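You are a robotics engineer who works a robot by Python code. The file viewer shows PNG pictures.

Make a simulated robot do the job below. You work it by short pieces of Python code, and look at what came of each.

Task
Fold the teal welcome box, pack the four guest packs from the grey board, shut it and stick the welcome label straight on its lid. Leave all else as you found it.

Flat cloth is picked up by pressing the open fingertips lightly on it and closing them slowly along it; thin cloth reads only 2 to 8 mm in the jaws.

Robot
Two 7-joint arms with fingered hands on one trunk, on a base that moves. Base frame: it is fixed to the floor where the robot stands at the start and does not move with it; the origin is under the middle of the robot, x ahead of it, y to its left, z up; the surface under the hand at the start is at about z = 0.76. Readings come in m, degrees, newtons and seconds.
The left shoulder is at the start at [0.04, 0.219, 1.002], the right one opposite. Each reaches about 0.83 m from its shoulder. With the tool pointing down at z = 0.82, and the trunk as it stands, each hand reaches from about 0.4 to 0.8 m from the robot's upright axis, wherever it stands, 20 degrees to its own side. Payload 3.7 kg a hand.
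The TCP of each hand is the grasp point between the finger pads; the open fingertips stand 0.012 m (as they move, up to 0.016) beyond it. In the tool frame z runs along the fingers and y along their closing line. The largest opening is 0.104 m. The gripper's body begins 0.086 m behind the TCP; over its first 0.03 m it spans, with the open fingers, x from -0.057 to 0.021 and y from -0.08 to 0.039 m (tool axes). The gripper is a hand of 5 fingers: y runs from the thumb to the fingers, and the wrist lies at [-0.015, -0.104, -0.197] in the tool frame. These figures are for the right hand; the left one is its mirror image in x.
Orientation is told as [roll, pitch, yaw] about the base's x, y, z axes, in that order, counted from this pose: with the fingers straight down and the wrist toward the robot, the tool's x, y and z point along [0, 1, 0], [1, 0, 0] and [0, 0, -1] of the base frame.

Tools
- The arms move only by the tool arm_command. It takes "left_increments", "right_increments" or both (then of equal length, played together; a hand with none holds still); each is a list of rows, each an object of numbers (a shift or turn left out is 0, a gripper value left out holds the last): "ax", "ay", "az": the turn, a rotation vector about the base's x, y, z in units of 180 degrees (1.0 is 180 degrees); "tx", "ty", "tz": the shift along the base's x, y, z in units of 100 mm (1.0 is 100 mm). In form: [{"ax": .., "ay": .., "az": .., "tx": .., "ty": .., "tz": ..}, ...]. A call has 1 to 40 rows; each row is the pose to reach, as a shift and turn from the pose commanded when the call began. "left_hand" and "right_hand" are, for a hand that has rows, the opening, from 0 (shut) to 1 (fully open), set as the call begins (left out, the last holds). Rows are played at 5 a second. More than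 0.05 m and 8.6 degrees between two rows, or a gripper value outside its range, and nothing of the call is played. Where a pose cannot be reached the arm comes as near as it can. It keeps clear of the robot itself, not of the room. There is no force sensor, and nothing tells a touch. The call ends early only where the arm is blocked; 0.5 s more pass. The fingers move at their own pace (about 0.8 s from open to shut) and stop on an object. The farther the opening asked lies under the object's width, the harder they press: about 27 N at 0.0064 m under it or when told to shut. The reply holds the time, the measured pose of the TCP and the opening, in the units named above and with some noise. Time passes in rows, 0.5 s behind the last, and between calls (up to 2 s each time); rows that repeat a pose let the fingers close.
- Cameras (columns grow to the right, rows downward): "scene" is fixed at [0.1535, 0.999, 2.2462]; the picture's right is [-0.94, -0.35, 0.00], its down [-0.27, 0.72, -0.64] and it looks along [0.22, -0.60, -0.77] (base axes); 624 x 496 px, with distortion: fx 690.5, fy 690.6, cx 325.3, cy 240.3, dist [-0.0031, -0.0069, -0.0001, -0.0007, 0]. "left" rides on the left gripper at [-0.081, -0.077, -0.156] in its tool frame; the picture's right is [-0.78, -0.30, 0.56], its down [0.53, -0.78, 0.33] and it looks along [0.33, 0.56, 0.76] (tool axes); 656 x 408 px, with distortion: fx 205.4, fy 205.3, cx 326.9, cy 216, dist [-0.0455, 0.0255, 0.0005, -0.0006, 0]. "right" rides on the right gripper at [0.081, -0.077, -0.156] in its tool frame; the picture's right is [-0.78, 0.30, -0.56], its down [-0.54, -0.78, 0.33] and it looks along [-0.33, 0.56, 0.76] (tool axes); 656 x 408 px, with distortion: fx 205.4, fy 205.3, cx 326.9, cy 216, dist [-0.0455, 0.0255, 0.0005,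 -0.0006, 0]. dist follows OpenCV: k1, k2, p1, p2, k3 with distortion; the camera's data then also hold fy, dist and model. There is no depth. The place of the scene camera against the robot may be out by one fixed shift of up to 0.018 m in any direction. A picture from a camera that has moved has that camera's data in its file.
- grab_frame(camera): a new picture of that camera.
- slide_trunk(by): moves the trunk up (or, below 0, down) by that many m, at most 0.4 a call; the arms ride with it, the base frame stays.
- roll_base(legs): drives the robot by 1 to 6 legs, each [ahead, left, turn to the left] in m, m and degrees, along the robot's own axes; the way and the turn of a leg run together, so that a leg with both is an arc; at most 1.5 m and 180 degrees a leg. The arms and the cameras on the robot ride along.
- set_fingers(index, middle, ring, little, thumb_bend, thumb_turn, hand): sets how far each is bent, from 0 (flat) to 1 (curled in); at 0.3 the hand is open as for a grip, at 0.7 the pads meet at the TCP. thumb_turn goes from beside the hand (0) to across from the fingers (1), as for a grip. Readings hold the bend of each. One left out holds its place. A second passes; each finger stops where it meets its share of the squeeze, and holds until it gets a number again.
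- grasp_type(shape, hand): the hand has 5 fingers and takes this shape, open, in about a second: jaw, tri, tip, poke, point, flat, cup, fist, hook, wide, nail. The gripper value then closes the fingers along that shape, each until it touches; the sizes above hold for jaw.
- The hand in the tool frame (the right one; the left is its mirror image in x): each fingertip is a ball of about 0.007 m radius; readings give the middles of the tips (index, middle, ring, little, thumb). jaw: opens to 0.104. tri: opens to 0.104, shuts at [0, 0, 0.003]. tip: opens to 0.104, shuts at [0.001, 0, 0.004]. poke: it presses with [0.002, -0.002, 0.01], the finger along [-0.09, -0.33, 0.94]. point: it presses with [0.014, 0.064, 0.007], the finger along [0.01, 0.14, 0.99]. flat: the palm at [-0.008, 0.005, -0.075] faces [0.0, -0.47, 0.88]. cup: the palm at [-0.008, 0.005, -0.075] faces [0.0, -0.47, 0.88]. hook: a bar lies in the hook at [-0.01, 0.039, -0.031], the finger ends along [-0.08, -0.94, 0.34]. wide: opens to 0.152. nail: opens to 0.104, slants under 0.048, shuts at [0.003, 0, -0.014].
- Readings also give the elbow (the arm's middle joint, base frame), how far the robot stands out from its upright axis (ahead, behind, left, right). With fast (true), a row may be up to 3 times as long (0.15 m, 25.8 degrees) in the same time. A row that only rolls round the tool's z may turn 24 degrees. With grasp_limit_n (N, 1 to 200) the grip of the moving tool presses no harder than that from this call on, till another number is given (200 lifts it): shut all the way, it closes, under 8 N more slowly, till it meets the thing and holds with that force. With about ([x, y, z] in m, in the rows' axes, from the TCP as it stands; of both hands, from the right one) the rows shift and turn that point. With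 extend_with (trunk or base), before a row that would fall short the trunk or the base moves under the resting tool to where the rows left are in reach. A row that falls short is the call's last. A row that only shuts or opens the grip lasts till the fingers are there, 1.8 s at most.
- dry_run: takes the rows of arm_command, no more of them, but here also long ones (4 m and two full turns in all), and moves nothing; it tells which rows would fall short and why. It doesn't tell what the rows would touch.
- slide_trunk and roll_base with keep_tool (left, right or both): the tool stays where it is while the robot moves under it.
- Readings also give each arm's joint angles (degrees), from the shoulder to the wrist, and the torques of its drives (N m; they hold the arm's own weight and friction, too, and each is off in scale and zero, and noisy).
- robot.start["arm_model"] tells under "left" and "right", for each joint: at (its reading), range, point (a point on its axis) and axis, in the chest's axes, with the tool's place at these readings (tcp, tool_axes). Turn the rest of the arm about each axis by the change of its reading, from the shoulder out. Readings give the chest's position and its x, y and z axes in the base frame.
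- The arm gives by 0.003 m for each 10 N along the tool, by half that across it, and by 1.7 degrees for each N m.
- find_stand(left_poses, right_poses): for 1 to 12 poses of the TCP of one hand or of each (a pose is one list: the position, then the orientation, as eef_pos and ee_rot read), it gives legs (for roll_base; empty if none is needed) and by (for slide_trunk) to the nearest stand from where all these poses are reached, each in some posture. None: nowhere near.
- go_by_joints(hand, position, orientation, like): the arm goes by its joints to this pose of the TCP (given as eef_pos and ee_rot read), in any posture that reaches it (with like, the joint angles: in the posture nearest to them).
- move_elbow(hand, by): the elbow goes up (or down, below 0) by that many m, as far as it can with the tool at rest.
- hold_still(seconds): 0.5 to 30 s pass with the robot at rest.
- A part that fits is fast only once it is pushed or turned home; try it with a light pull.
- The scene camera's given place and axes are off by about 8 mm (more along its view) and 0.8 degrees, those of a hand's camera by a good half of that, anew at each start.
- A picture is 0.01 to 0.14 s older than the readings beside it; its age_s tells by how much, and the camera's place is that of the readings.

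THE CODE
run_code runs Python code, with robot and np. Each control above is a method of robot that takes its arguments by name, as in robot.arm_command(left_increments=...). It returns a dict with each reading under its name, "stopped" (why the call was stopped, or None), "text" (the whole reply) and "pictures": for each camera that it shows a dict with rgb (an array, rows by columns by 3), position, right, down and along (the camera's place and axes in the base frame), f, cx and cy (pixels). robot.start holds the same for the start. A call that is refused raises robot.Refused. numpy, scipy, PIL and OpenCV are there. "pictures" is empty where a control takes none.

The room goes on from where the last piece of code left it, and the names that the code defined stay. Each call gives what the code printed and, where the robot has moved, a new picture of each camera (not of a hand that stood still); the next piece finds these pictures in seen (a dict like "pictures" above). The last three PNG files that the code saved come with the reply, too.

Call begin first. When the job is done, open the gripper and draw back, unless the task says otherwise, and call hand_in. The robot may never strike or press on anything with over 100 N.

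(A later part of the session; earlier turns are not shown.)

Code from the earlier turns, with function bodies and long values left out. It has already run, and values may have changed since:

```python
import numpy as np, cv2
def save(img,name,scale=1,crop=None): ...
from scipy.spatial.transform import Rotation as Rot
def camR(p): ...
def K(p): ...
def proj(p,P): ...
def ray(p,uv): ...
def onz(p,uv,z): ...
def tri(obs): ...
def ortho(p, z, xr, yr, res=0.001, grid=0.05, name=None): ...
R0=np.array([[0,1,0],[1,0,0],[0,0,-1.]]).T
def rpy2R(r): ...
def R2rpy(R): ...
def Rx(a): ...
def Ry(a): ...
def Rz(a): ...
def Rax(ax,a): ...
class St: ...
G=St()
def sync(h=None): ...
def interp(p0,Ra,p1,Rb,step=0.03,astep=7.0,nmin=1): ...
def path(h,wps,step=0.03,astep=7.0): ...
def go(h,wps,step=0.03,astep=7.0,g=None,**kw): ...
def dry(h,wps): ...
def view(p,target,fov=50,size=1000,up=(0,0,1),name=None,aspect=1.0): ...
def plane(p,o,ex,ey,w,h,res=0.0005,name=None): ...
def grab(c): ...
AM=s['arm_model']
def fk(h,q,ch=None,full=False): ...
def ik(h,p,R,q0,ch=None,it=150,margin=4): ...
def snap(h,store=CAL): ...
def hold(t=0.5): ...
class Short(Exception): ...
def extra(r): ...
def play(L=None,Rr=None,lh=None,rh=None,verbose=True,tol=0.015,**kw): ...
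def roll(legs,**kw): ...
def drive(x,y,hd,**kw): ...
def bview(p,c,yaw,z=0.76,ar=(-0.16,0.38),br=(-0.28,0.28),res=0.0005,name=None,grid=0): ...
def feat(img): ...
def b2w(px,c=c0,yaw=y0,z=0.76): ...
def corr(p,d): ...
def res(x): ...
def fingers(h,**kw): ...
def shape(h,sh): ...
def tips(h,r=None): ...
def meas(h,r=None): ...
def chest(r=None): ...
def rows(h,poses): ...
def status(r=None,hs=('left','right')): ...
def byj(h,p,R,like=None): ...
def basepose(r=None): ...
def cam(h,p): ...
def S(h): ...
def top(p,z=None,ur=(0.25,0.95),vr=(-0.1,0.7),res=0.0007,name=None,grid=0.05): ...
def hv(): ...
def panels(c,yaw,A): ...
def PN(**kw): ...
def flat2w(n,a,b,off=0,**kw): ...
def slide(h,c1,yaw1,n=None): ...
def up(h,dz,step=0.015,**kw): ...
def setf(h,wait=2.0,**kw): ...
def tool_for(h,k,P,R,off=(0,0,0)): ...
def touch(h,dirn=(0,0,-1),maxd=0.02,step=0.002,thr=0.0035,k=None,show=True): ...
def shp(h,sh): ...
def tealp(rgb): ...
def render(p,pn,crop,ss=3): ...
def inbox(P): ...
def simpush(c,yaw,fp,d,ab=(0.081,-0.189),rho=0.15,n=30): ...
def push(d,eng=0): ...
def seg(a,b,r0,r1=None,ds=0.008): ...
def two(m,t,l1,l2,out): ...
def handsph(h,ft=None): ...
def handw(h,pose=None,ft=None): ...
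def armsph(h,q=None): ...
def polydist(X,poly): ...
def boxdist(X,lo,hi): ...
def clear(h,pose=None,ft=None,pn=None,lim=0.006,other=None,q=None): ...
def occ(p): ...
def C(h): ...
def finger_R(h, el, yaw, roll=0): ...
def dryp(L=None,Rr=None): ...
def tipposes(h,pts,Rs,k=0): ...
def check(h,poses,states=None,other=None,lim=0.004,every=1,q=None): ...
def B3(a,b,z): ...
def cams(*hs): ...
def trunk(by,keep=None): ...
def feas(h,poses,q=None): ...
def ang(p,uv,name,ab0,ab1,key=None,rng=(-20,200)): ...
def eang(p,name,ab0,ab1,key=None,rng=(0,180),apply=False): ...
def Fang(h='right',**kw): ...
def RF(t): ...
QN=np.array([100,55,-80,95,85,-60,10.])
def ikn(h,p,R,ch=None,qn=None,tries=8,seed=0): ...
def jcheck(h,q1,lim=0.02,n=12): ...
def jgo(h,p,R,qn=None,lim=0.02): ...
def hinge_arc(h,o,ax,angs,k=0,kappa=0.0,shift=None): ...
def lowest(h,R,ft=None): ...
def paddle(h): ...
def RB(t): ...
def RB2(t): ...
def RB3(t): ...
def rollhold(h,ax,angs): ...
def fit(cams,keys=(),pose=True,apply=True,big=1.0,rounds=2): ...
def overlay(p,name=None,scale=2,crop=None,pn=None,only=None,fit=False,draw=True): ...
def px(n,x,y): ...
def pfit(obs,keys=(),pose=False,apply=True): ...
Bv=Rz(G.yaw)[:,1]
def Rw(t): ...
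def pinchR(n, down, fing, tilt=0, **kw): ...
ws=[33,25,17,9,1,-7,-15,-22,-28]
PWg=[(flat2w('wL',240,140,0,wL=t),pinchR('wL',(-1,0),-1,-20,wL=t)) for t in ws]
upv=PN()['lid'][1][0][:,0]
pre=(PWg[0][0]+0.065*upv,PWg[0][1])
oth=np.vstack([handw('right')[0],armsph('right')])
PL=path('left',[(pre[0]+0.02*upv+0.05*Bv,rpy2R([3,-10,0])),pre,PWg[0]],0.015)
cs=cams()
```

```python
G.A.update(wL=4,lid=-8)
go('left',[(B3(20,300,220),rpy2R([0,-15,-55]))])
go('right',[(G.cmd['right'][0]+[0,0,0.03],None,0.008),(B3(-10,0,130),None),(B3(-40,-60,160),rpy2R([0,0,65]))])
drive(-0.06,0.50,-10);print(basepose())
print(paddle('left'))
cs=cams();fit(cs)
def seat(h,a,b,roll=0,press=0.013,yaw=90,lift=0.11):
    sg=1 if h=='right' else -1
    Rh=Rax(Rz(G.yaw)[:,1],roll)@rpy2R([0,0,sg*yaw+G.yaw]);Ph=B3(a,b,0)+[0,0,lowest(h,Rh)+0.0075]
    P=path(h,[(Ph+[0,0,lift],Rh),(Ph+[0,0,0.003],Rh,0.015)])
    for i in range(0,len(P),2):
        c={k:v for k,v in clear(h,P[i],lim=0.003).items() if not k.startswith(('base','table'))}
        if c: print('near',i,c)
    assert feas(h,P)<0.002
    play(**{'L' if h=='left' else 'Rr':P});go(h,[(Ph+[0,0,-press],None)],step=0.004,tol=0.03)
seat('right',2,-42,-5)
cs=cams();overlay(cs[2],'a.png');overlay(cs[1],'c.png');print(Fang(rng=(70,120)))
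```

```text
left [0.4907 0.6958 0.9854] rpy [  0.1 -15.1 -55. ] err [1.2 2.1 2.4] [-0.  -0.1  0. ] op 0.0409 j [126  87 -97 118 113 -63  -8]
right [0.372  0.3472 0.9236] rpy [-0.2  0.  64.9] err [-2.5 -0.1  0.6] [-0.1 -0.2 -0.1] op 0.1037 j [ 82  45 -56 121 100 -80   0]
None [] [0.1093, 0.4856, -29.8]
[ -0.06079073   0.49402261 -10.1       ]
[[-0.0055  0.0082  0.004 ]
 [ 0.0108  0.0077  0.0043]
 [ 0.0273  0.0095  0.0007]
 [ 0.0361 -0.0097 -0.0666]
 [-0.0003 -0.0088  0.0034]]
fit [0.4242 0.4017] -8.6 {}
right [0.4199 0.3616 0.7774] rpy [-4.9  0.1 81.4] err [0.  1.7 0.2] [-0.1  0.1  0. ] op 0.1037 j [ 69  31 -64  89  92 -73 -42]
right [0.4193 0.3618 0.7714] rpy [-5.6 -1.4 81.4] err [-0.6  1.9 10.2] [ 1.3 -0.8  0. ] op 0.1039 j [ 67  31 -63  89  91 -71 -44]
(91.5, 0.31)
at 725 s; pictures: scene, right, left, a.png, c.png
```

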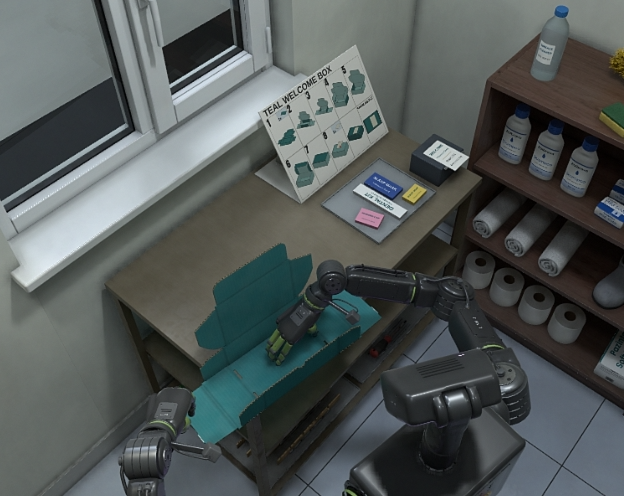

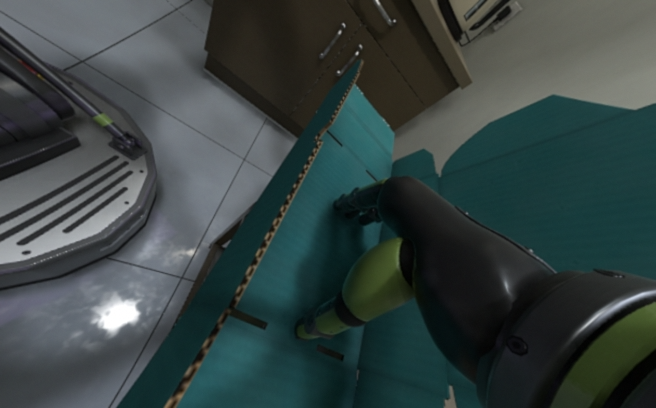

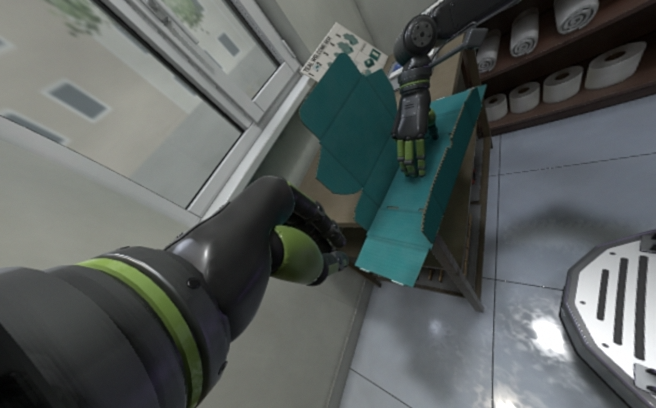

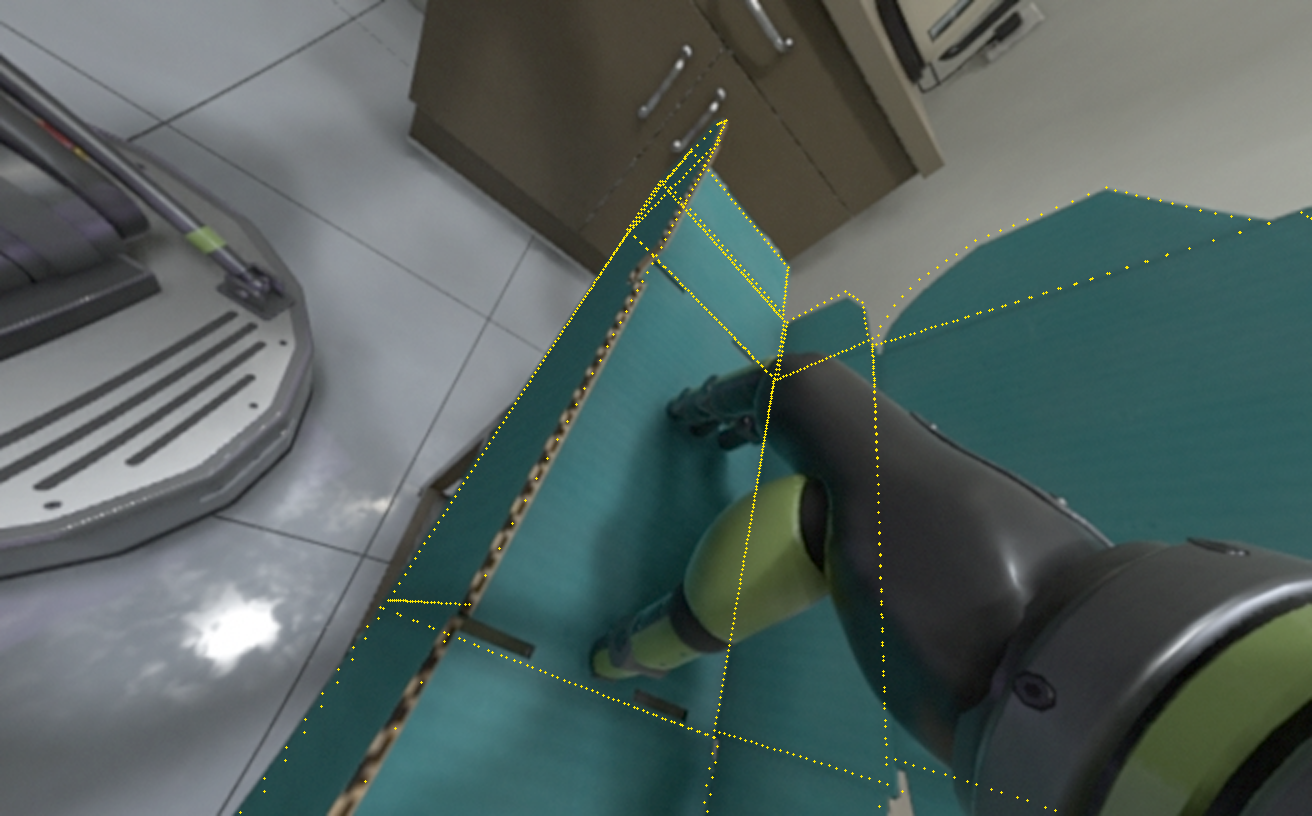

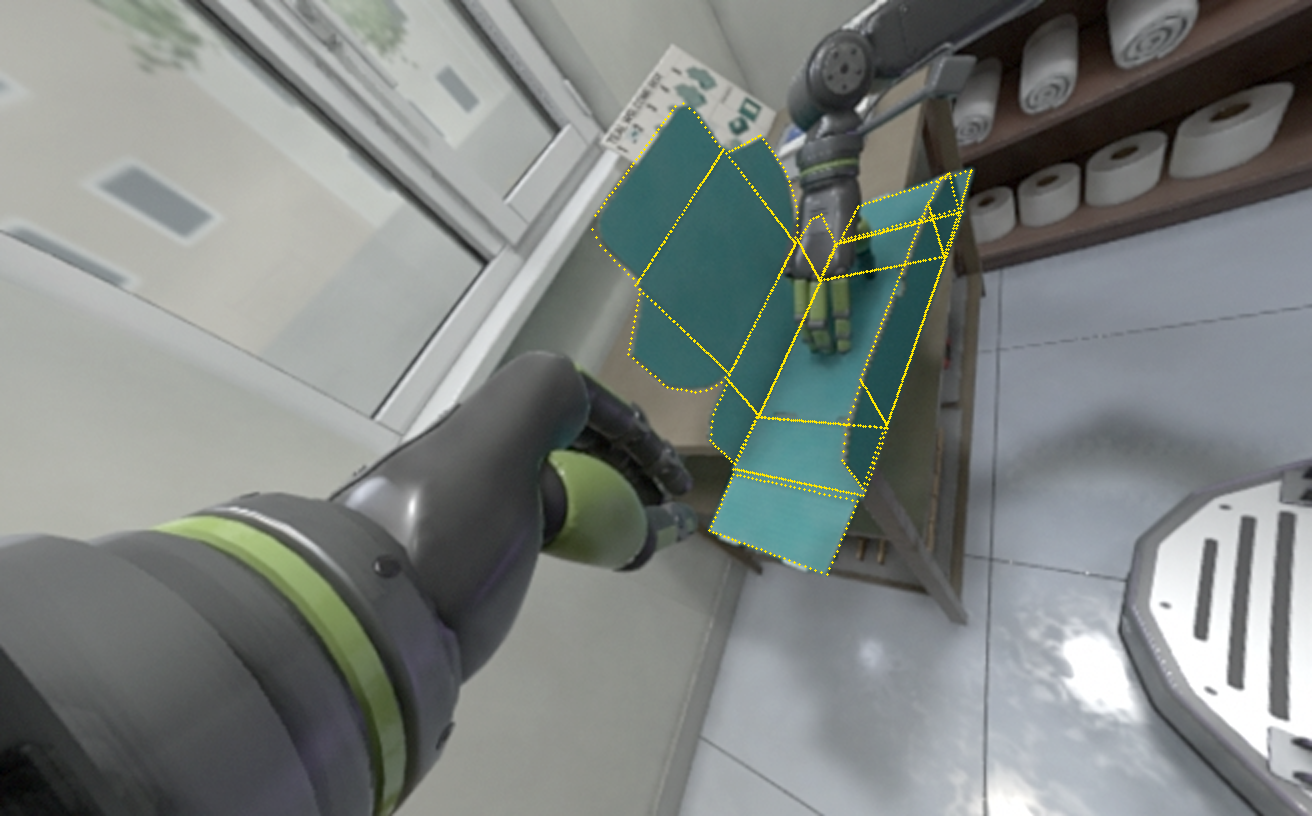

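```python
import inspect
status()
print(G.A,G.c,G.yaw)
```

```text
left [0.3856 0.7104 0.9867] rpy [  0.1 -15.2 -52.7] err [-1.1  1.   0.5] [-0.  -0.1  0. ] op 0.0032 j [126  87 -97 118 113 -63  -8]
right [0.4193 0.3618 0.7714] rpy [-5.6 -1.4 81.4] err [-0.6  1.9 10.2] [ 1.3 -0.8  0. ] op 0.1039 j [ 67  31 -63  89  91 -71 -44]
{'F': np.float64(91.6236171661691), 'B': np.float64(88.37287780225354), 'wL': 4, 'lid': -8, 'T': 3, 'wR': np.float64(0.5729022288246557), 'eFL': 0, 'eBL': 0} [0.42415894 0.40170131] -8.608077447753752
at 725 s; pictures: none, as the robot has not moved
```

```python
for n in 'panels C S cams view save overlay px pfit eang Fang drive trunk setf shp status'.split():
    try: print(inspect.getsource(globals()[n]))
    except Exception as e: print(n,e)
ps=cams('scene','left','right')
print(type(ps))
```

```text
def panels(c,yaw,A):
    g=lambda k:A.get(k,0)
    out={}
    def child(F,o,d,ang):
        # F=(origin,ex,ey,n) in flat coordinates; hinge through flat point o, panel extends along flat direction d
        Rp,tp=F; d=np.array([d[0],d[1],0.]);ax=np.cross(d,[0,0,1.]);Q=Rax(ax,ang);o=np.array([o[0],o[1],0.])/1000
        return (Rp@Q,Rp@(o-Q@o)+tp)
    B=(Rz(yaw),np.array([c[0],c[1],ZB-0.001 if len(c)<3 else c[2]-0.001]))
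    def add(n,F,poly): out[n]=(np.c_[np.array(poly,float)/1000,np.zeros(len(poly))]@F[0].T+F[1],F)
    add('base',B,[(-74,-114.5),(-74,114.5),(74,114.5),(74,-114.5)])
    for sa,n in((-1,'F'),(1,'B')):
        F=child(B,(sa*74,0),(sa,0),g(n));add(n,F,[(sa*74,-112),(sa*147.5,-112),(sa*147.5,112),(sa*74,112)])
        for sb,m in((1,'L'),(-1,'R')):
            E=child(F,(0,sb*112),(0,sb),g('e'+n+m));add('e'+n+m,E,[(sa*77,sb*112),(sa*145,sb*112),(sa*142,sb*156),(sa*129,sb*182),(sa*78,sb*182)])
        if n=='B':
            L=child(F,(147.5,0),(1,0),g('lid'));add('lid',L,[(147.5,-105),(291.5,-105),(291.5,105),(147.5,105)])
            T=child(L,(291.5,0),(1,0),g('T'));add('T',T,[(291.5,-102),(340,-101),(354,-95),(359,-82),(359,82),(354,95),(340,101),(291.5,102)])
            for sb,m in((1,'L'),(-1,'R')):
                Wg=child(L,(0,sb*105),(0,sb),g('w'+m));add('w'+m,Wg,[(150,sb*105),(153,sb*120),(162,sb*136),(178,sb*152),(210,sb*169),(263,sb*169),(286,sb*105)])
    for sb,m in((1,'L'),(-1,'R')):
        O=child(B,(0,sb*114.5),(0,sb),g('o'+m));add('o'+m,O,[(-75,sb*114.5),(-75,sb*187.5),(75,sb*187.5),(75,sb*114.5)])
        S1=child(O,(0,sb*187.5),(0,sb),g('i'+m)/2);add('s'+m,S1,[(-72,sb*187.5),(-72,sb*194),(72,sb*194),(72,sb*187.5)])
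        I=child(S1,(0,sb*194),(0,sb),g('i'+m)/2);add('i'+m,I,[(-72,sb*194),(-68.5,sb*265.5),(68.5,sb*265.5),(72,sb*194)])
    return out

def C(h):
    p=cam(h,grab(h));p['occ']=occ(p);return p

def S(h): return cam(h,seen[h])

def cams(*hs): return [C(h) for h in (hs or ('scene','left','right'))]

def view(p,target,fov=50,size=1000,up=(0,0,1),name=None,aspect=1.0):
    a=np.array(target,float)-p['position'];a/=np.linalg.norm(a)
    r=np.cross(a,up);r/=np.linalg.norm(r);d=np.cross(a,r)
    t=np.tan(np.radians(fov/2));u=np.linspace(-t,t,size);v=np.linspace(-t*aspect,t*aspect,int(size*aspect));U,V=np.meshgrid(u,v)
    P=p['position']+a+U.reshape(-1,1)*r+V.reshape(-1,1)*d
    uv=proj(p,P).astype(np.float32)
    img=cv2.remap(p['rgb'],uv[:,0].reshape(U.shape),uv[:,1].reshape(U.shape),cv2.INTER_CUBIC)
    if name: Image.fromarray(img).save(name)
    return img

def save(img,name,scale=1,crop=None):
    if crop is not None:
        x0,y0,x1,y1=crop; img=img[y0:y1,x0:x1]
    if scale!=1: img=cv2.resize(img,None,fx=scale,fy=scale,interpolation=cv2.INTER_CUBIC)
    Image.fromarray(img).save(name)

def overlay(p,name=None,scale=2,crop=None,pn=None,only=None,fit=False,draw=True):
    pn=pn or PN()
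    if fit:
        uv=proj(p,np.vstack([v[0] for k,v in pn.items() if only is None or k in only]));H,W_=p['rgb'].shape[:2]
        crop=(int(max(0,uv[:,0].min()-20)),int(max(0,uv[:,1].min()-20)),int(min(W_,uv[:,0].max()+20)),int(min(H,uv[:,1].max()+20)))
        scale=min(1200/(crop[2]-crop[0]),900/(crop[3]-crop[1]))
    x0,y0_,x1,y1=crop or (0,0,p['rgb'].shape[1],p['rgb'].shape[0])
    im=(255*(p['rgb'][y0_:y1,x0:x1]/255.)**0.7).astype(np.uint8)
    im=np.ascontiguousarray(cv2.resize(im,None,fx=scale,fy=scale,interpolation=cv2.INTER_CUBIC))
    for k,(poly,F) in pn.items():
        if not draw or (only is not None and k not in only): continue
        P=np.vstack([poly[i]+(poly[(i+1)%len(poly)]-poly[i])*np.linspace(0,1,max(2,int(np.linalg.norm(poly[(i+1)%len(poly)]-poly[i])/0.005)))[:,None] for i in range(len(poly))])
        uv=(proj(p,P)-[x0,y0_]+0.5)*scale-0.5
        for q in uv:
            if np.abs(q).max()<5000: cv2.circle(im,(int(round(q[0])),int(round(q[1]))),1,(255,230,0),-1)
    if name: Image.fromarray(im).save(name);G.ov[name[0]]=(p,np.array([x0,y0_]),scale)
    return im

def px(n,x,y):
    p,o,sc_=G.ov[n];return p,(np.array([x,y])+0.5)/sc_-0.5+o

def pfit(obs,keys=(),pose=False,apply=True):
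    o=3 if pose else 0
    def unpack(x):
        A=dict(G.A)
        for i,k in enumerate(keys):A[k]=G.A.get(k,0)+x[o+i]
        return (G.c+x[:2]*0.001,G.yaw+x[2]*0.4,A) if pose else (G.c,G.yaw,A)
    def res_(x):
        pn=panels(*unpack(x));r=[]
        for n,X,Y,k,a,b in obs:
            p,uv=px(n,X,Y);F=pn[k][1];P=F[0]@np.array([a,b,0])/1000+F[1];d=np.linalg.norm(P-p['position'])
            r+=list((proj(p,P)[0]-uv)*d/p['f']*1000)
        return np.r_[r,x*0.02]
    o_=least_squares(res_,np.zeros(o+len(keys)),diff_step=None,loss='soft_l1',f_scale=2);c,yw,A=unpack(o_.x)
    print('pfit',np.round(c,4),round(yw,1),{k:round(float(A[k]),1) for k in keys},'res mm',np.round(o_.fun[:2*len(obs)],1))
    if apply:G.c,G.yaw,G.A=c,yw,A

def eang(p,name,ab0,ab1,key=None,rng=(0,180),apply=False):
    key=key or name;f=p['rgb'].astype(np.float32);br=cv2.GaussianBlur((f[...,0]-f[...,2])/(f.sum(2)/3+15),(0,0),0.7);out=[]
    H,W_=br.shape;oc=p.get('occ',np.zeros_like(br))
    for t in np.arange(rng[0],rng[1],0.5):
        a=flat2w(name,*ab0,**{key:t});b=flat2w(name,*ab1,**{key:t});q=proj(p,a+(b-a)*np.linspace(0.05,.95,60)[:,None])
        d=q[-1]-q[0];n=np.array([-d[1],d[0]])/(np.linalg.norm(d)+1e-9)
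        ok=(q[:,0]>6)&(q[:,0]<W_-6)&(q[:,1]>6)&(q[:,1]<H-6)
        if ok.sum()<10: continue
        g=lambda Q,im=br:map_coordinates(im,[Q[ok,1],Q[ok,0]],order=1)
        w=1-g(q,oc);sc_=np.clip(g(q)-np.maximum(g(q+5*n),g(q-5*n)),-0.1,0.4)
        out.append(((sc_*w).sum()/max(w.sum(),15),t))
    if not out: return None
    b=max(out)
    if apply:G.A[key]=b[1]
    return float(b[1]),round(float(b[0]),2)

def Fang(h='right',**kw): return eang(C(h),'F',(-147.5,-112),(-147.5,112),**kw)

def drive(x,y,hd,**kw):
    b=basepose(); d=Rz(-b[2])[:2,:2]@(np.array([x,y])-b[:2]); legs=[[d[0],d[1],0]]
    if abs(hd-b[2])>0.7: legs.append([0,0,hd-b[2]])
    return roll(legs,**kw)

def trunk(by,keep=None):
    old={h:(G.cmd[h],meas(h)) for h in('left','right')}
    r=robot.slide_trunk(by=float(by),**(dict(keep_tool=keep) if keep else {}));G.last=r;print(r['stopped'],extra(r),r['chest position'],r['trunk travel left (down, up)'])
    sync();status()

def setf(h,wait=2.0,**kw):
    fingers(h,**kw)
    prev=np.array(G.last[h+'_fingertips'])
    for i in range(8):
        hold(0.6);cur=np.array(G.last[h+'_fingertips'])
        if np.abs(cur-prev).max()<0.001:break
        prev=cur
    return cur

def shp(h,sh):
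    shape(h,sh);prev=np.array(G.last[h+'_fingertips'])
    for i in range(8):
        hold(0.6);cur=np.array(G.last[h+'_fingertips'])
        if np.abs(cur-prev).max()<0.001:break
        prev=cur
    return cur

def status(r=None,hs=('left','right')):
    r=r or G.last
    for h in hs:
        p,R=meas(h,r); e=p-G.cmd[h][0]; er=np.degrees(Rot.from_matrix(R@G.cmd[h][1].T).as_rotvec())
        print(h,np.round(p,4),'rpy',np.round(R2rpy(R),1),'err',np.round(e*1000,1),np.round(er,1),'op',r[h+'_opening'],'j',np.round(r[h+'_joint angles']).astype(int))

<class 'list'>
at 725 s; pictures: none, as the robot has not moved
```

```python
overlay(ps[0],'a_scene.png',fit=True);overlay(ps[1],'b_left.png',scale=2);overlay(ps[2],'c_right.png',scale=2)
print(inbox(tips('left')),inbox(tips('right')))
print(np.array(G.last['left_fingertips']))
```

```text
[[-81.7 289.2 222. ]
 [-70.7 301.2 221.6]
 [-58.6 312.5 225.6]
 [-78.6 343.9 285.5]
 [-90.  304.5 218.1]] [[ -4.   18.    6.1]
 [ 12.7  18.8   7.9]
 [ 29.2  19.1  12.6]
 [ 30.2 -50.9  77.6]
 [  2.  -99.7   6.3]]
[[-0.0055  0.0082  0.004 ]
 [ 0.0108  0.0077  0.0043]
 [ 0.0273  0.0095  0.0007]
 [ 0.0361 -0.0097 -0.0666]
 [-0.0003 -0.0088  0.0034]]
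at 725 s; pictures: a_scene.png, b_left.png, c_right.png
```

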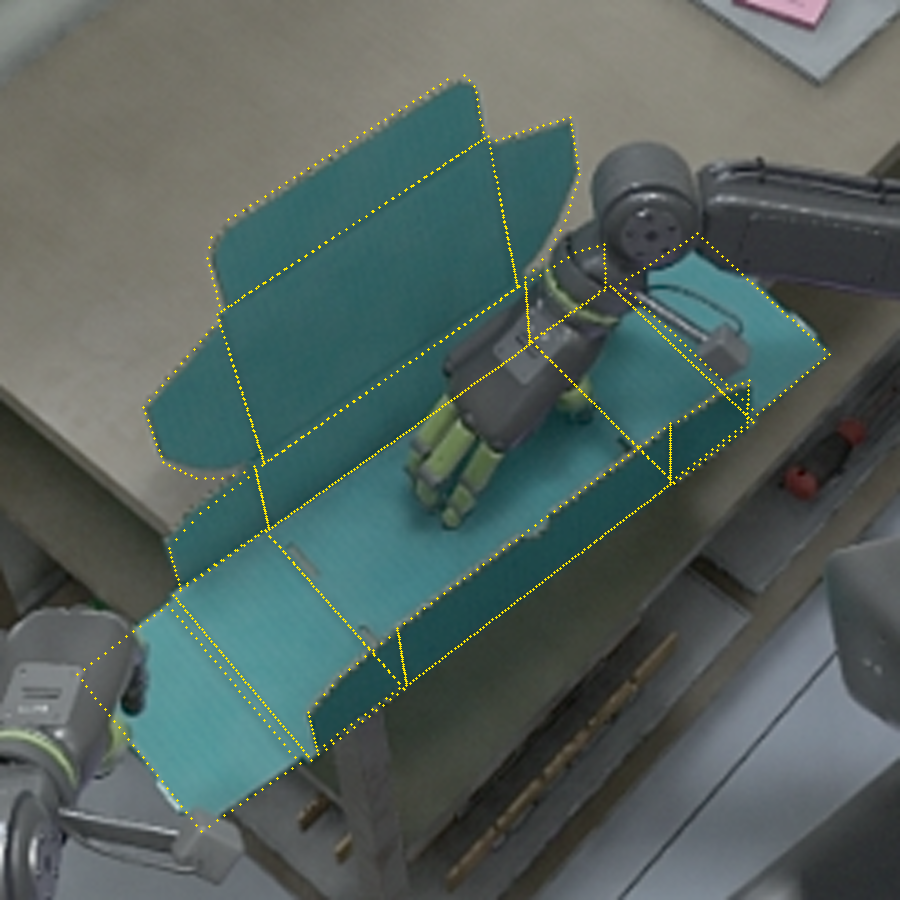

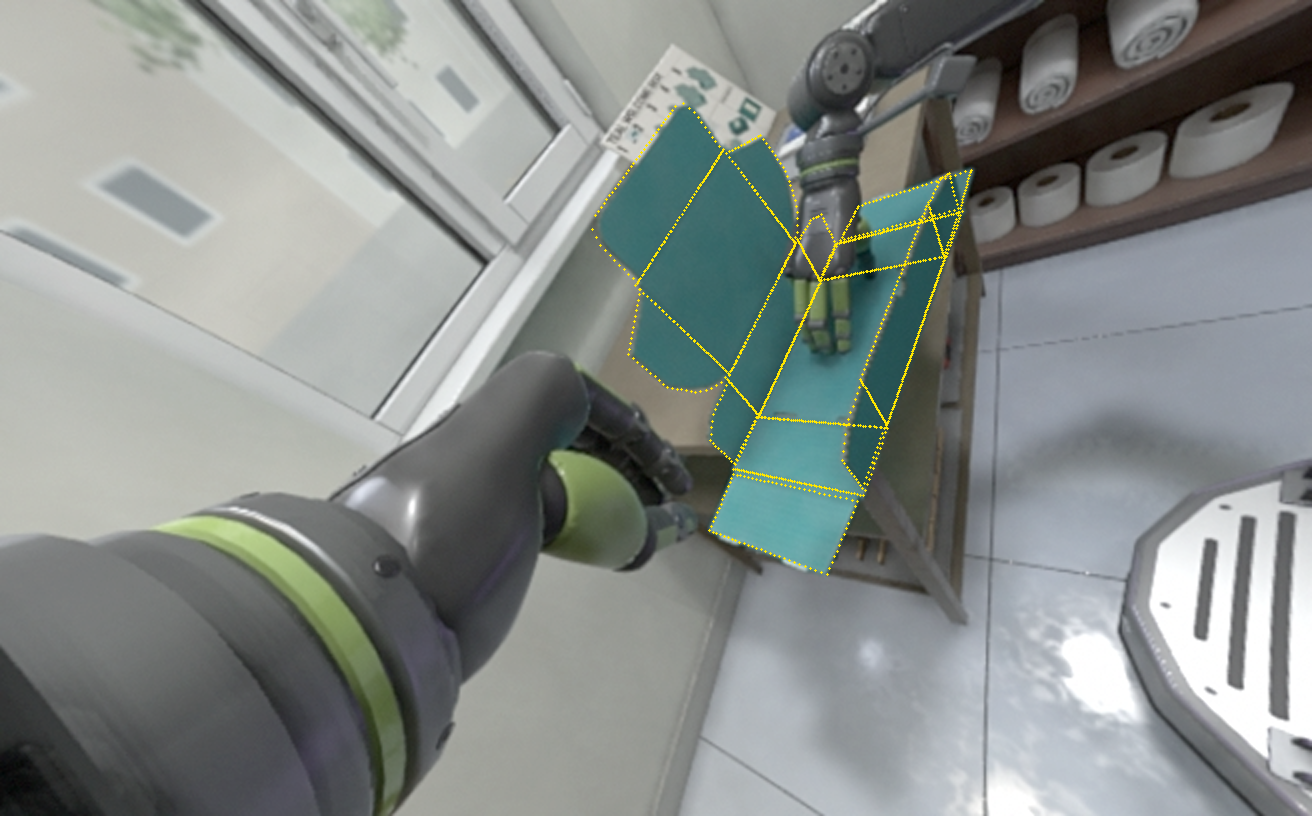

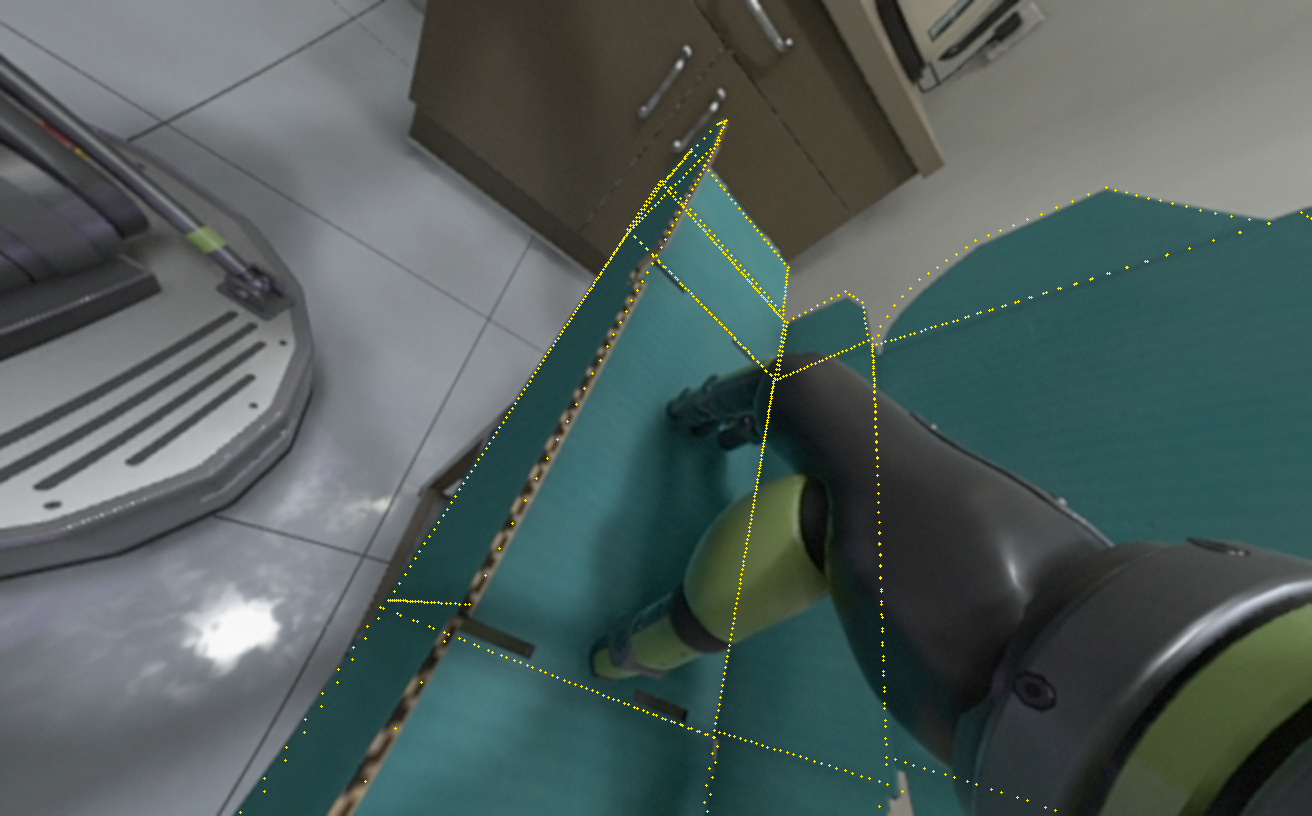

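```python
def pushpose(h,n,a,b,R,k=0,side=-1,gap=0.0,**ang):
    pn=PN(**ang);poly,F=pn[n];nrm=F[0][:,2]*side
    P=flat2w(n,a,b,side*8.8,**ang);p=tool_for(h,k,P,R)+nrm*0.03
    for it in range(40):
        Sg,N=handw(h,(p,R));d=polydist(Sg[:,:3],poly)-Sg[:,3]-0.0012-gap;i=np.argmin(d)
        if d[i]<0.0002: break
        p=p-nrm*d[i]*0.9
    loc=F[0].T@(Sg[i,:3]-F[1])*1000
    return (p,R),N[i],np.round(loc[:2])
def Rb(roll,pitch,hd): return rpy2R([roll,pitch,hd+G.yaw])
angs=[-12,0,10,20,30,40,50,60,70,80,90,100,108,115,122]
P=[];St=[]
for t in angs:
    hd=np.interp(t,[0,60,122],[-60,-75,-100])
    ps_,n,loc=pushpose('left','eFL',-(74+33),112+53,Rb(0,-48,hd),k=0,eFL=t)
    P.append(ps_);St.append(dict(eFL=t));print(t,n,loc,inbox(ps_[0]))
oth=handw('right')[0]
pre=(P[0][0]+[0,0,0.1],P[0][1])
print(feas('left',path('left',[pre,P[0]])+P))
q=check('left',path('left',[pre,P[0]]),other=oth,every=3)
check('left',P,St,other=oth,q=q)
```

```text
-12 ringtip [-111.  177.] [[-121.5  165.9   30. ]]
0 ringtip [-111.  183.] [[-108.7  175.1   29.6]]
10 ringtip [-111.  186.] [[-95.2 179.9  29.2]]
20 ringtip [-111.  189.] [[-78.9 181.   28.8]]
30 middletip [-107.  178.] [[-60.9 177.1  28.3]]
40 middletip [-107.  179.] [[-49.6 173.3  28. ]]
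50 middletip [-107.  180.] [[-39.3 167.2  27.7]]
60 middletip [-107.  181.] [[-30.5 159.2  27.5]]
70 middletip [-107.  181.] [[-23.3 150.   27.3]]
80 middletip [-107.  181.] [[-18.1 139.6  27.1]]
90 indextip [-107.  165.] [[-15.  129.5  27.1]]
100 indextip [-107.  165.] [[-13.7 119.7  27. ]]
108 indextip [-107.  165.] [[-13.9 111.9  27.1]]
115 indextip [-107.  165.] [[-14.8 105.2  27.1]]
122 indextip [-107.  165.] [[-16.6  98.7  27.2]]
0.0489640503908437
0   [124  90 -99 123 114 -54 -11] {}
3   [ 116   95 -111  134  125  -25  -34] {}
5  IK0.009 [ 133   94 -143  138  160  -12  -81] {}
6  IK0.018 [ 129   94 -143  138  160  -11  -84] {}
7  IK0.027 [ 125   94 -143  137  160  -10  -87] {}
8  IK0.037 [ 122   93 -143  137  160   -9  -90] {}
9  IK0.048 [ 119   91 -143  136  160   -8  -92] {}
0 {'eFL': -12} IK0.048 [ 119   91 -143  136  160   -8  -92] {'eFL:ring': 0, 'eFL:ringtip': -1}
1 {'eFL': 0} IK0.050 [ 120   91 -143  134  160   -9  -91] {'eFL:ring': 0, 'eFL:ringtip': 0}
2 {'eFL': 10}  [   0   72  -22  120  160  -25 -100] {'eFL:ring': 1, 'eFL:ringtip': 0}
3 {'eFL': 20}  [  9  70 -29 115 156 -30 -96] {'eFL:ring': 1, 'eFL:ringtip': 0}
4 {'eFL': 30}  [ 18  67 -34 110 153 -34 -92] {'eFL:ring': 1, 'eFL:middletip': 0, 'eFL:middle': 1, 'eFL:ringtip': 1}
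5 {'eFL': 40}  [ 23  64 -37 106 150 -38 -89] {'eFL:ring': 4, 'eFL:middletip': 0, 'eFL:middle': 1, 'eFL:ringtip': 4}
6 {'eFL': 50}  [ 27  61 -39 102 148 -42 -88] {'eFL:middletip': 0, 'eFL:middle': 1}
7 {'eFL': 60}  [ 31  58 -41  98 146 -46 -87] {'eFL:middletip': 0, 'eFL:middle': 1}
8 {'eFL': 70}  [ 35  54 -43  93 145 -51 -86] {'eFL:middletip': 0, 'eFL:middle': 1, 'eFL:indextip': 2, 'eFL:index': 4}
9 {'eFL': 80}  [ 39  51 -45  89 144 -56 -86] {'eFL:middletip': 0, 'eFL:middle': 1, 'eFL:indextip': 1, 'eFL:index': 2}
10 {'eFL': 90}  [ 42  48 -47  85 143 -61 -86] {'eFL:middletip': 1, 'eFL:middle': 2, 'eFL:indextip': 0, 'eFL:index': 1}
11 {'eFL': 100}  [ 45  44 -48  81 143 -66 -86] {'eFL:middletip': 3, 'eFL:middle': 4, 'eFL:indextip': 0, 'eFL:index': 1}
12 {'eFL': 108}  [ 47  42 -49  78 142 -69 -86] {'eFL:middletip': 4, 'eFL:indextip': 0, 'eFL:index': 1}
13 {'eFL': 115}  [ 49  40 -50  75 142 -72 -87] {'eFL:indextip': 0, 'eFL:index': 1}
14 {'eFL': 122}  [ 50  38 -51  73 142 -75 -87] {'eFL:indextip': 0, 'eFL:index': 1}
at 725 s; pictures: none, as the robot has not moved
```

```python
def chd(dz=0,du=0,dv=0,dh=0):
    cp,cR=chest();return (cp+[du,dv,dz],Rz(dh)@cR)
def marg(h,poses,ch=None,q=None):
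    rg=np.array(AM[h]['range'])
    q=np.array(G.last[h+'_joint angles'] if q is None else q,float);w=0;m=999;Q=[]
    for ps in poses:
        q,e=ik(h,ps[0],ps[1],q,ch,margin=2,it=60);w=max(w,e);m=min(m,(q-rg[:,0]).min(),(rg[:,1]-q).min());Q.append(q)
    return round(w,3),round(m),Q
def earpath(h,n,angs,Rs,hh=33,r=53,k=1):
    sa=-1 if n[1]=='F' else 1;sb=1 if n[2]=='L' else -1;out=[]
    for t,R in zip(angs,Rs):
        rr=r
        for it in range(3):
            ps_,nm,loc=pushpose(h,n,sa*(74+hh),sb*(112+rr),R,k=k,**{n:t});d=abs(loc[1])-112-r
            if abs(d)<3:break
            rr-=d
        out.append((ps_,nm,loc))
    return out
angs=[-12,0,20,40,60,80,100,122]
for pitch in(-20,-35,-48):
  for h0,h1 in((-20,-90),(-40,-100),(-60,-100),(-90,-90)):
    E=earpath('left','eFL',angs,[Rb(0,pitch,np.interp(t,[0,122],[h0,h1])) for t in angs])
    P=[e[0] for e in E];pre=(P[0][0]+[0,0,0.1],P[0][1])
    out=[]
    for dz in(0,0.1,0.2):
        ch=chd(dz);w,m,Q=marg('left',path('left',[pre,P[0]])+P,ch);out.append((w,m))
    print(pitch,h0,h1,out,[(e[1],int(-e[2][0]-74)) for e in E[1::2]])
```

```text
-20 -20 -90 [(np.float64(0.044), 2), (np.float64(0.042), 2), (np.float64(0.001), 2)] [(np.str_('ring'), 69), (np.str_('index'), 65), (np.str_('index'), 65), (np.str_('index'), 65)]
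-20 -40 -100 [(np.float64(0.021), 2), (np.float64(0.016), 2), (np.float64(0.0), 7)] [(np.str_('ring'), 69), (np.str_('ring'), 69), (np.str_('index'), 65), (np.str_('index'), 65)]
-20 -60 -100 [(np.float64(0.0), 7), (np.float64(0.0), 2), (np.float64(0.0), 2)] [(np.str_('ring'), 69), (np.str_('ring'), 69), (np.str_('ring'), 69), (np.str_('index'), 65)]
-20 -90 -90 [(np.float64(0.0), 15), (np.float64(0.0), 10), (np.float64(0.0), 5)] [(np.str_('ring'), 61), (np.str_('ring'), 68), (np.str_('ring'), 68), (np.str_('index'), 65)]
-35 -20 -90 [(np.float64(0.066), 2), (np.float64(0.044), 2), (np.float64(0.075), 2)] [(np.str_('ring'), 62), (np.str_('ring'), 62), (np.str_('index'), 67), (np.str_('index'), 67)]
-35 -40 -100 [(np.float64(0.031), 2), (np.float64(0.012), 2), (np.float64(0.097), 2)] [(np.str_('ring'), 62), (np.str_('ring'), 62), (np.str_('index'), 67), (np.str_('index'), 67)]
-35 -60 -100 [(np.float64(0.0), 6), (np.float64(0.0), 2), (np.float64(0.0), 2)] [(np.str_('ring'), 62), (np.str_('ring'), 62), (np.str_('ring'), 62), (np.str_('index'), 67)]
-35 -90 -90 [(np.float64(0.0), 2), (np.float64(0.0), 2), (np.float64(0.0), 2)] [(np.str_('ring'), 62), (np.str_('ring'), 62), (np.str_('ring'), 62), (np.str_('index'), 67)]
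-48 -20 -90 [(np.float64(0.072), 2), (np.float64(0.085), 2), (np.float64(0.084), 2)] [(np.str_('ringtip'), 37), (np.str_('middletip'), 33), (np.str_('indextip'), 33), (np.str_('indextip'), 33)]
-48 -40 -100 [(np.float64(0.119), 2), (np.float64(0.11), 2), (np.float64(0.107), 2)] [(np.str_('ringtip'), 37), (np.str_('ringtip'), 37), (np.str_('indextip'), 33), (np.str_('indextip'), 33)]
-48 -60 -100 [(np.float64(0.0), 2), (np.float64(0.0), 2), (np.float64(0.0), 2)] [(np.str_('ringtip'), 37), (np.str_('ringtip'), 37), (np.str_('ringtip'), 37), (np.str_('indextip'), 33)]
-48 -90 -90 [(np.float64(0.0), 2), (np.float64(0.0), 2), (np.float64(0.0), 2)] [(np.str_('ring'), 62), (np.str_('ringtip'), 37), (np.str_('ringtip'), 37), (np.str_('indextip'), 33)]
at 725 s; pictures: none, as the robot has not moved
```

```python
angs=[-12,20,60,90,122]
EF=[e[0] for e in earpath('left','eFL',angs,[Rb(0,-48,np.interp(t,[0,122],[-70,-100])) for t in angs])]
EB=[e[0] for e in earpath('left','eBL',angs,[Rb(0,-50,np.interp(t,[0,122],[-95,-70])) for t in angs])]
RL=[(B3(0,250,-25),Rb(0,-80,-90)),(B3(0,200,90),Rb(0,-70,-90)),(B3(0,150,85),Rb(0,-55,-90)),(B3(0,100,55),Rb(0,-40,-90)),(B3(0,110,30),Rb(0,0,-90))]
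HO={hd:(B3(10,-55,0),Rb(0,0,hd)) for hd in(90,50)}
print(QN)
import itertools,time
t0=time.time();res=[]
for u,v,hd,dz in itertools.product((-0.15,-0.05),(0.5,0.6,0.7),(-10,-30,-50),(-0.05,0.1)):
    ch=(np.array([u,v,1.0+dz]),Rz(hd))
    o=[]
    for P in(EF,EB,RL):
        w,m,Q=marg('left',P,ch,q=[90,70,-80,100,110,-50,-30]);o.append((float(w),m))
    for k in HO:
        w,m,Q=marg('right',[HO[k]],ch,q=G.last['right_joint angles']);o.append((float(w),m))
    print(u,v,hd,dz,o)
print(time.time()-t0,chest())
```

```text
[100.  55. -80.  95.  85. -60.  10.]
-0.15 0.5 -10 -0.05 [(0.0, 2), (0.065, 9), (0.038, 3), (0.0, 31), (0.0, 47)]
-0.15 0.5 -10 0.1 [(0.018, 2), (0.1, 2), (0.104, 2), (0.0, 33), (0.0, 46)]
-0.15 0.5 -30 -0.05 [(0.068, 2), (0.123, 2), (0.006, 2), (0.037, 2), (0.0, 14)]
-0.15 0.5 -30 0.1 [(0.093, 2), (0.055, 2), (0.067, 3), (0.05, 2), (0.0, 10)]
-0.15 0.5 -50 -0.05 [(0.0, 2), (0.044, 2), (0.012, 2), (0.101, 2), (0.065, 2)]
-0.15 0.5 -50 0.1 [(0.023, 2), (0.105, 2), (0.063, 2), (0.106, 2), (0.073, 2)]
-0.15 0.6 -10 -0.05 [(0.0, 18), (0.068, 12), (0.028, 2), (0.0, 25), (0.0, 45)]
-0.15 0.6 -10 0.1 [(0.025, 2), (0.1, 2), (0.091, 2), (0.0, 20), (0.0, 54)]
-0.15 0.6 -30 -0.05 [(0.0, 2), (0.121, 2), (0.0, 3), (0.044, 2), (0.0, 20)]
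-0.15 0.6 -30 0.1 [(0.0, 3), (0.081, 2), (0.065, 2), (0.058, 2), (0.0, 6)]
-0.15 0.6 -50 -0.05 [(0.032, 2), (0.0, 2), (0.015, 2), (0.094, 2), (0.049, 2)]
-0.15 0.6 -50 0.1 [(0.091, 2), (0.018, 2), (0.091, 2), (0.104, 2), (0.061, 2)]
-0.15 0.7 -10 -0.05 [(0.01, 17), (0.08, 15), (0.028, 2), (0.009, 2), (0.0, 42)]
-0.15 0.7 -10 0.1 [(0.043, 13), (0.103, 12), (0.082, 2), (0.022, 2), (0.0, 49)]
-0.15 0.7 -30 -0.05 [(0.0, 22), (0.106, 2), (0.0, 2), (0.066, 2), (0.012, 2)]
-0.15 0.7 -30 0.1 [(0.0, 32), (0.067, 2), (0.048, 2), (0.08, 2), (0.027, 2)]
-0.15 0.7 -50 -0.05 [(0.0, 10), (0.0, 2), (0.0, 2), (0.134, 2), (0.092, 2)]
-0.15 0.7 -50 0.1 [(0.0, 28), (0.104, 2), (0.085, 2), (0.149, 2), (0.109, 2)]
-0.05 0.5 -10 -0.05 [(0.0, 2), (0.0, 5), (0.0, 2), (0.0, 35), (0.0, 40)]
-0.05 0.5 -10 0.1 [(0.0, 4), (0.028, 3), (0.045, 3), (0.0, 47), (0.0, 46)]
-0.05 0.5 -30 -0.05 [(0.054, 2), (0.0, 2), (0.0, 2), (0.0, 24), (0.0, 33)]
-0.05 0.5 -30 0.1 [(0.082, 2), (0.0, 2), (0.019, 2), (0.0, 22), (0.0, 33)]
-0.05 0.5 -50 -0.05 [(0.055, 2), (0.0, 2), (0.0, 2), (0.028, 2), (0.0, 6)]
-0.05 0.5 -50 0.1 [(0.034, 2), (0.055, 2), (0.028, 2), (0.038, 2), (0.0, 5)]
-0.05 0.6 -10 -0.05 [(0.0, 13), (0.0, 12), (0.0, 2), (0.0, 30), (0.0, 44)]
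-0.05 0.6 -10 0.1 [(0.0, 26), (0.095, 2), (0.028, 3), (0.0, 42), (0.0, 50)]
-0.05 0.6 -30 -0.05 [(0.035, 2), (0.0, 2), (0.0, 2), (0.0, 25), (0.0, 42)]
-0.05 0.6 -30 0.1 [(0.0, 21), (0.0, 2), (0.0, 3), (0.0, 27), (0.0, 41)]
-0.05 0.6 -50 -0.05 [(0.023, 2), (0.019, 2), (0.0, 2), (0.026, 2), (0.0, 11)]
-0.05 0.6 -50 0.1 [(0.0, 2), (0.0, 2), (0.071, 2), (0.036, 2), (0.0, 8)]
-0.05 0.7 -10 -0.05 [(0.0, 15), (0.116, 2), (0.0, 2), (0.0, 22), (0.0, 44)]
-0.05 0.7 -10 0.1 [(0.0, 13), (0.076, 2), (0.029, 2), (0.0, 35), (0.0, 60)]
-0.05 0.7 -30 -0.05 [(0.0, 3), (0.0, 7), (0.0, 2), (0.0, 17), (0.0, 41)]
-0.05 0.7 -30 0.1 [(0.0, 23), (0.0, 2), (0.0, 3), (0.007, 2), (0.0, 44)]
-0.05 0.7 -50 -0.05 [(0.034, 2), (0.0, 2), (0.12, 2), (0.056, 2), (0.0, 7)]
-0.05 0.7 -50 0.1 [(0.0, 15), (0.0, 2), (0.0, 2), (0.067, 2), (0.013, 2)]
9.939045667648315 (array([-0.06166139,  0.49764089,  1.0054    ]), array([[ 0.98417607,  0.17731719, -0.00074739],
       [-0.17731719,  0.98417607,  0.00090078],
       [ 0.0009    , -0.0008    ,  1.        ]]))
at 725 s; pictures: none, as the robot has not moved
```

```python
from scipy.optimize import minimize
def ikm(h,p,R,q0,ch=None,it=40,gain=1.0):
    # IK with a null-space pull away from the limits
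    rg=np.array(AM[h]['range']);q=np.array(q0,float);lo=rg[:,0]+1;hi=rg[:,1]-1
    for k in range(it):
        P,Q,pts,axs=fk(h,q,ch,True)
        e=np.r_[p-P,0.2*Rot.from_matrix(R@Q.T).as_rotvec()]
        J=np.r_[np.cross(axs,P-pts).T,0.2*axs.T]
        Jp=J.T@np.linalg.inv(J@J.T+1e-4*np.eye(6))
        g=np.exp(-(q-rg[:,0])/15)-np.exp(-(rg[:,1]-q)/15)
        n=np.linalg.svd(J)[2][-1];s=np.clip(60*gain*(n@g),-5,5) if k<it-6 else 0
        dq=np.degrees(Jp@e)+n*s
        dq*=min(1,15/max(1e-9,np.abs(dq).max()));q=np.clip(q+dq,lo,hi)
        if np.linalg.norm(e)<3e-4 and abs(s)<0.15: break
    return q,np.linalg.norm(e)
def marg(h,poses,ch=None,q=None,it=30):
    rg=np.array(AM[h]['range'])
    q=np.array(G.last[h+'_joint angles'] if q is None else q,float);w=0;m=999;Q=[]
    for ps in poses:
        q,e=ikm(h,ps[0],ps[1],q,ch,it=it);w=max(w,e);m=min(m,(q-rg[:,0]).min(),(rg[:,1]-q).min());Q.append(q)
    return round(float(w),3),round(m),Q
t0=time.time()
for u,v,hd,dz in itertools.product((-0.08,0.0),(0.55,0.65,0.75),(-10,-30),(-0.12,0,0.1)):
    ch=(np.array([u,v,1.0+dz]),Rz(hd));o=[]
    for P in(EF,EB,RL):
        w,m,Q=marg('left',P,ch,q=[60,60,-50,100,110,-50,-50]);o.append(m if w<0.002 else -int(w*1000))
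    for k in HO:
        w,m,Q=marg('right',[HO[k]],ch,q=G.last['right_joint angles']);o.append(m if w<0.002 else -int(w*1000))
    print(u,v,hd,dz,o)
print(time.time()-t0)
```

```text
-0.08 0.55 -10 -0.12 [17, -12, 18, 35, 47]
-0.08 0.55 -10 0 [24, -23, -19, 42, 49]
-0.08 0.55 -10 0.1 [31, -49, -1006, 47, 55]
-0.08 0.55 -30 -0.12 [-46, 25, 20, 20, 35]
-0.08 0.55 -30 0 [-125, 23, 9, 21, 35]
-0.08 0.55 -30 0.1 [27, -1149, -1063, 15, 33]
-0.08 0.65 -10 -0.12 [18, -14, 28, 28, 44]
-0.08 0.65 -10 0 [25, -29, 10, 35, 54]
-0.08 0.65 -10 0.1 [28, -55, -1004, 40, 62]
-0.08 0.65 -30 -0.12 [2, 29, 30, -6, 40]
-0.08 0.65 -30 0 [11, 31, 19, -2, 41]
-0.08 0.65 -30 0.1 [25, -2, -1024, -16, 38]
-0.08 0.75 -10 -0.12 [23, -33, 11, 17, 40]
-0.08 0.75 -10 0 [24, -48, -935, 26, 49]
-0.08 0.75 -10 0.1 [-12, -74, -1020, 30, 57]
-0.08 0.75 -30 -0.12 [9, 40, 36, -38, 37]
-0.08 0.75 -30 0 [17, 29, 28, -35, 40]
-0.08 0.75 -30 0.1 [31, -18, -9, -46, 29]
0.0 0.55 -10 -0.12 [-9, 23, 25, 38, 31]
0.0 0.55 -10 0 [9, 29, 15, 46, 29]
0.0 0.55 -10 0.1 [24, 23, -39, 52, 35]
0.0 0.55 -30 -0.12 [-108, 8, 24, 35, 47]
0.0 0.55 -30 0 [-92, 17, 15, 40, 48]
0.0 0.55 -30 0.1 [16, 30, 4, 37, 46]
0.0 0.65 -10 -0.12 [2, 30, 32, 31, 38]
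0.0 0.65 -10 0 [11, 36, 25, 40, 37]
0.0 0.65 -10 0.1 [25, 17, 6, 46, 42]
0.0 0.65 -30 -0.12 [-151, 13, 27, 27, 46]
0.0 0.65 -30 0 [-25, 21, 26, 35, 54]
0.0 0.65 -30 0.1 [15, 35, 15, 39, 53]
0.0 0.75 -10 -0.12 [11, 27, 22, 23, 40]
0.0 0.75 -10 0 [19, 22, 24, 32, 50]
0.0 0.75 -10 0.1 [30, -18, -11, 37, 55]
0.0 0.75 -30 -0.12 [-51, 24, 33, 17, 41]
0.0 0.75 -30 0 [5, 32, 33, 25, 49]
0.0 0.75 -30 0.1 [20, 44, 23, 27, 55]
8.477056980133057
at 725 s; pictures: none, as the robot has not moved
```

```python
save(ps[0]['rgb'],'a_scene.png',2)
p=ps[2]
for uv in((412/2,137/2),(590/2,280/2),(409/2,100/2)):
    print(onz(p,uv,0.0))
print({k:v for k,v in G.last.items() if 'stands' in k or 'out' in k})
for st in((-0.03,0.68,-18,0.04),(-0.03,0.66,-15,0.03),(-0.02,0.7,-20,0.05)):
    u,v,hd,dz=st;ch=(np.array([u,v,1.0+dz]),Rz(hd));o=[]
    for P in(EF,EB,RL):
        w,m,Q=marg('left',P,ch,q=[60,60,-50,100,110,-50,-50]);o.append(m if w<0.002 else -int(w*1000));print(np.round(Q[0]),np.round(Q[-1]),np.round(fk('left',Q[0],ch,True)[2][3],2))
    for k in HO:
        w,m,Q=marg('right',[HO[k]],ch,q=G.last['right_joint angles']);o.append(m if w<0.002 else -int(w*1000))
    print(st,o)
```

```text
[[0.0095892  1.36309965 0.        ]]
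[[ 0.57746745  1.32872387 -0.        ]]
[[-0.04749433  1.47322728 -0.        ]]
{"right joints allow a turn about the tool's z of": [190.0, -130.0], 'stands out': [0.552, 0.422, 0.601, 0.445]}
[ 15.  48. -47. 127.  59. -12. -16.] [ 64.  33. -85.  77. -12.  45.  75.] [0.21 1.07 0.83]
[ 54.  15. -30.  38. 120. -80. -93.] [ 33.  31. -50. 100.  91. -17. -47.] [0.35 0.86 0.87]
[  24.   15.   -5.   50.  133.  -94. -106.] [ 75.  23. -78.  84.  91. -61. -25.] [0.24 0.91 0.77]
(-0.03, 0.68, -18, 0.04) [17, 35, 21, 36, 56]
[ 20.  51. -51. 128.  69. -11. -22.] [ 41.  20. -39.  76. 118. -65. -77.] [0.21 1.07 0.84]
[ 57.  13. -32.  36. 121. -82. -93.] [ 34.  30. -49. 101.  94. -20. -48.] [0.34 0.85 0.87]
[  26.   15.   -7.   49.  134.  -95. -104.] [ 77.  23. -78.  84.  93. -62. -27.] [0.23 0.9  0.76]
(-0.03, 0.66, -15, 0.03) [16, 33, 20, 38, 50]
[ 11.  45. -45. 127.  47. -13.  -8.] [ 64.  33. -87.  78. -10.  42.  72.] [0.22 1.07 0.82]
[ 50.  16. -30.  44. 120. -76. -92.] [ 33.  31. -54. 100.  84. -12. -39.] [0.35 0.88 0.87]
[  21.   14.   -4.   53.  133.  -92. -107.] [ 74.  23. -78.  85.  88. -60. -22.] [0.24 0.92 0.77]
(-0.02, 0.7, -20, 0.05) [17, 39, 23, 35, 56]
at 725 s; pictures: a_scene.png
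```

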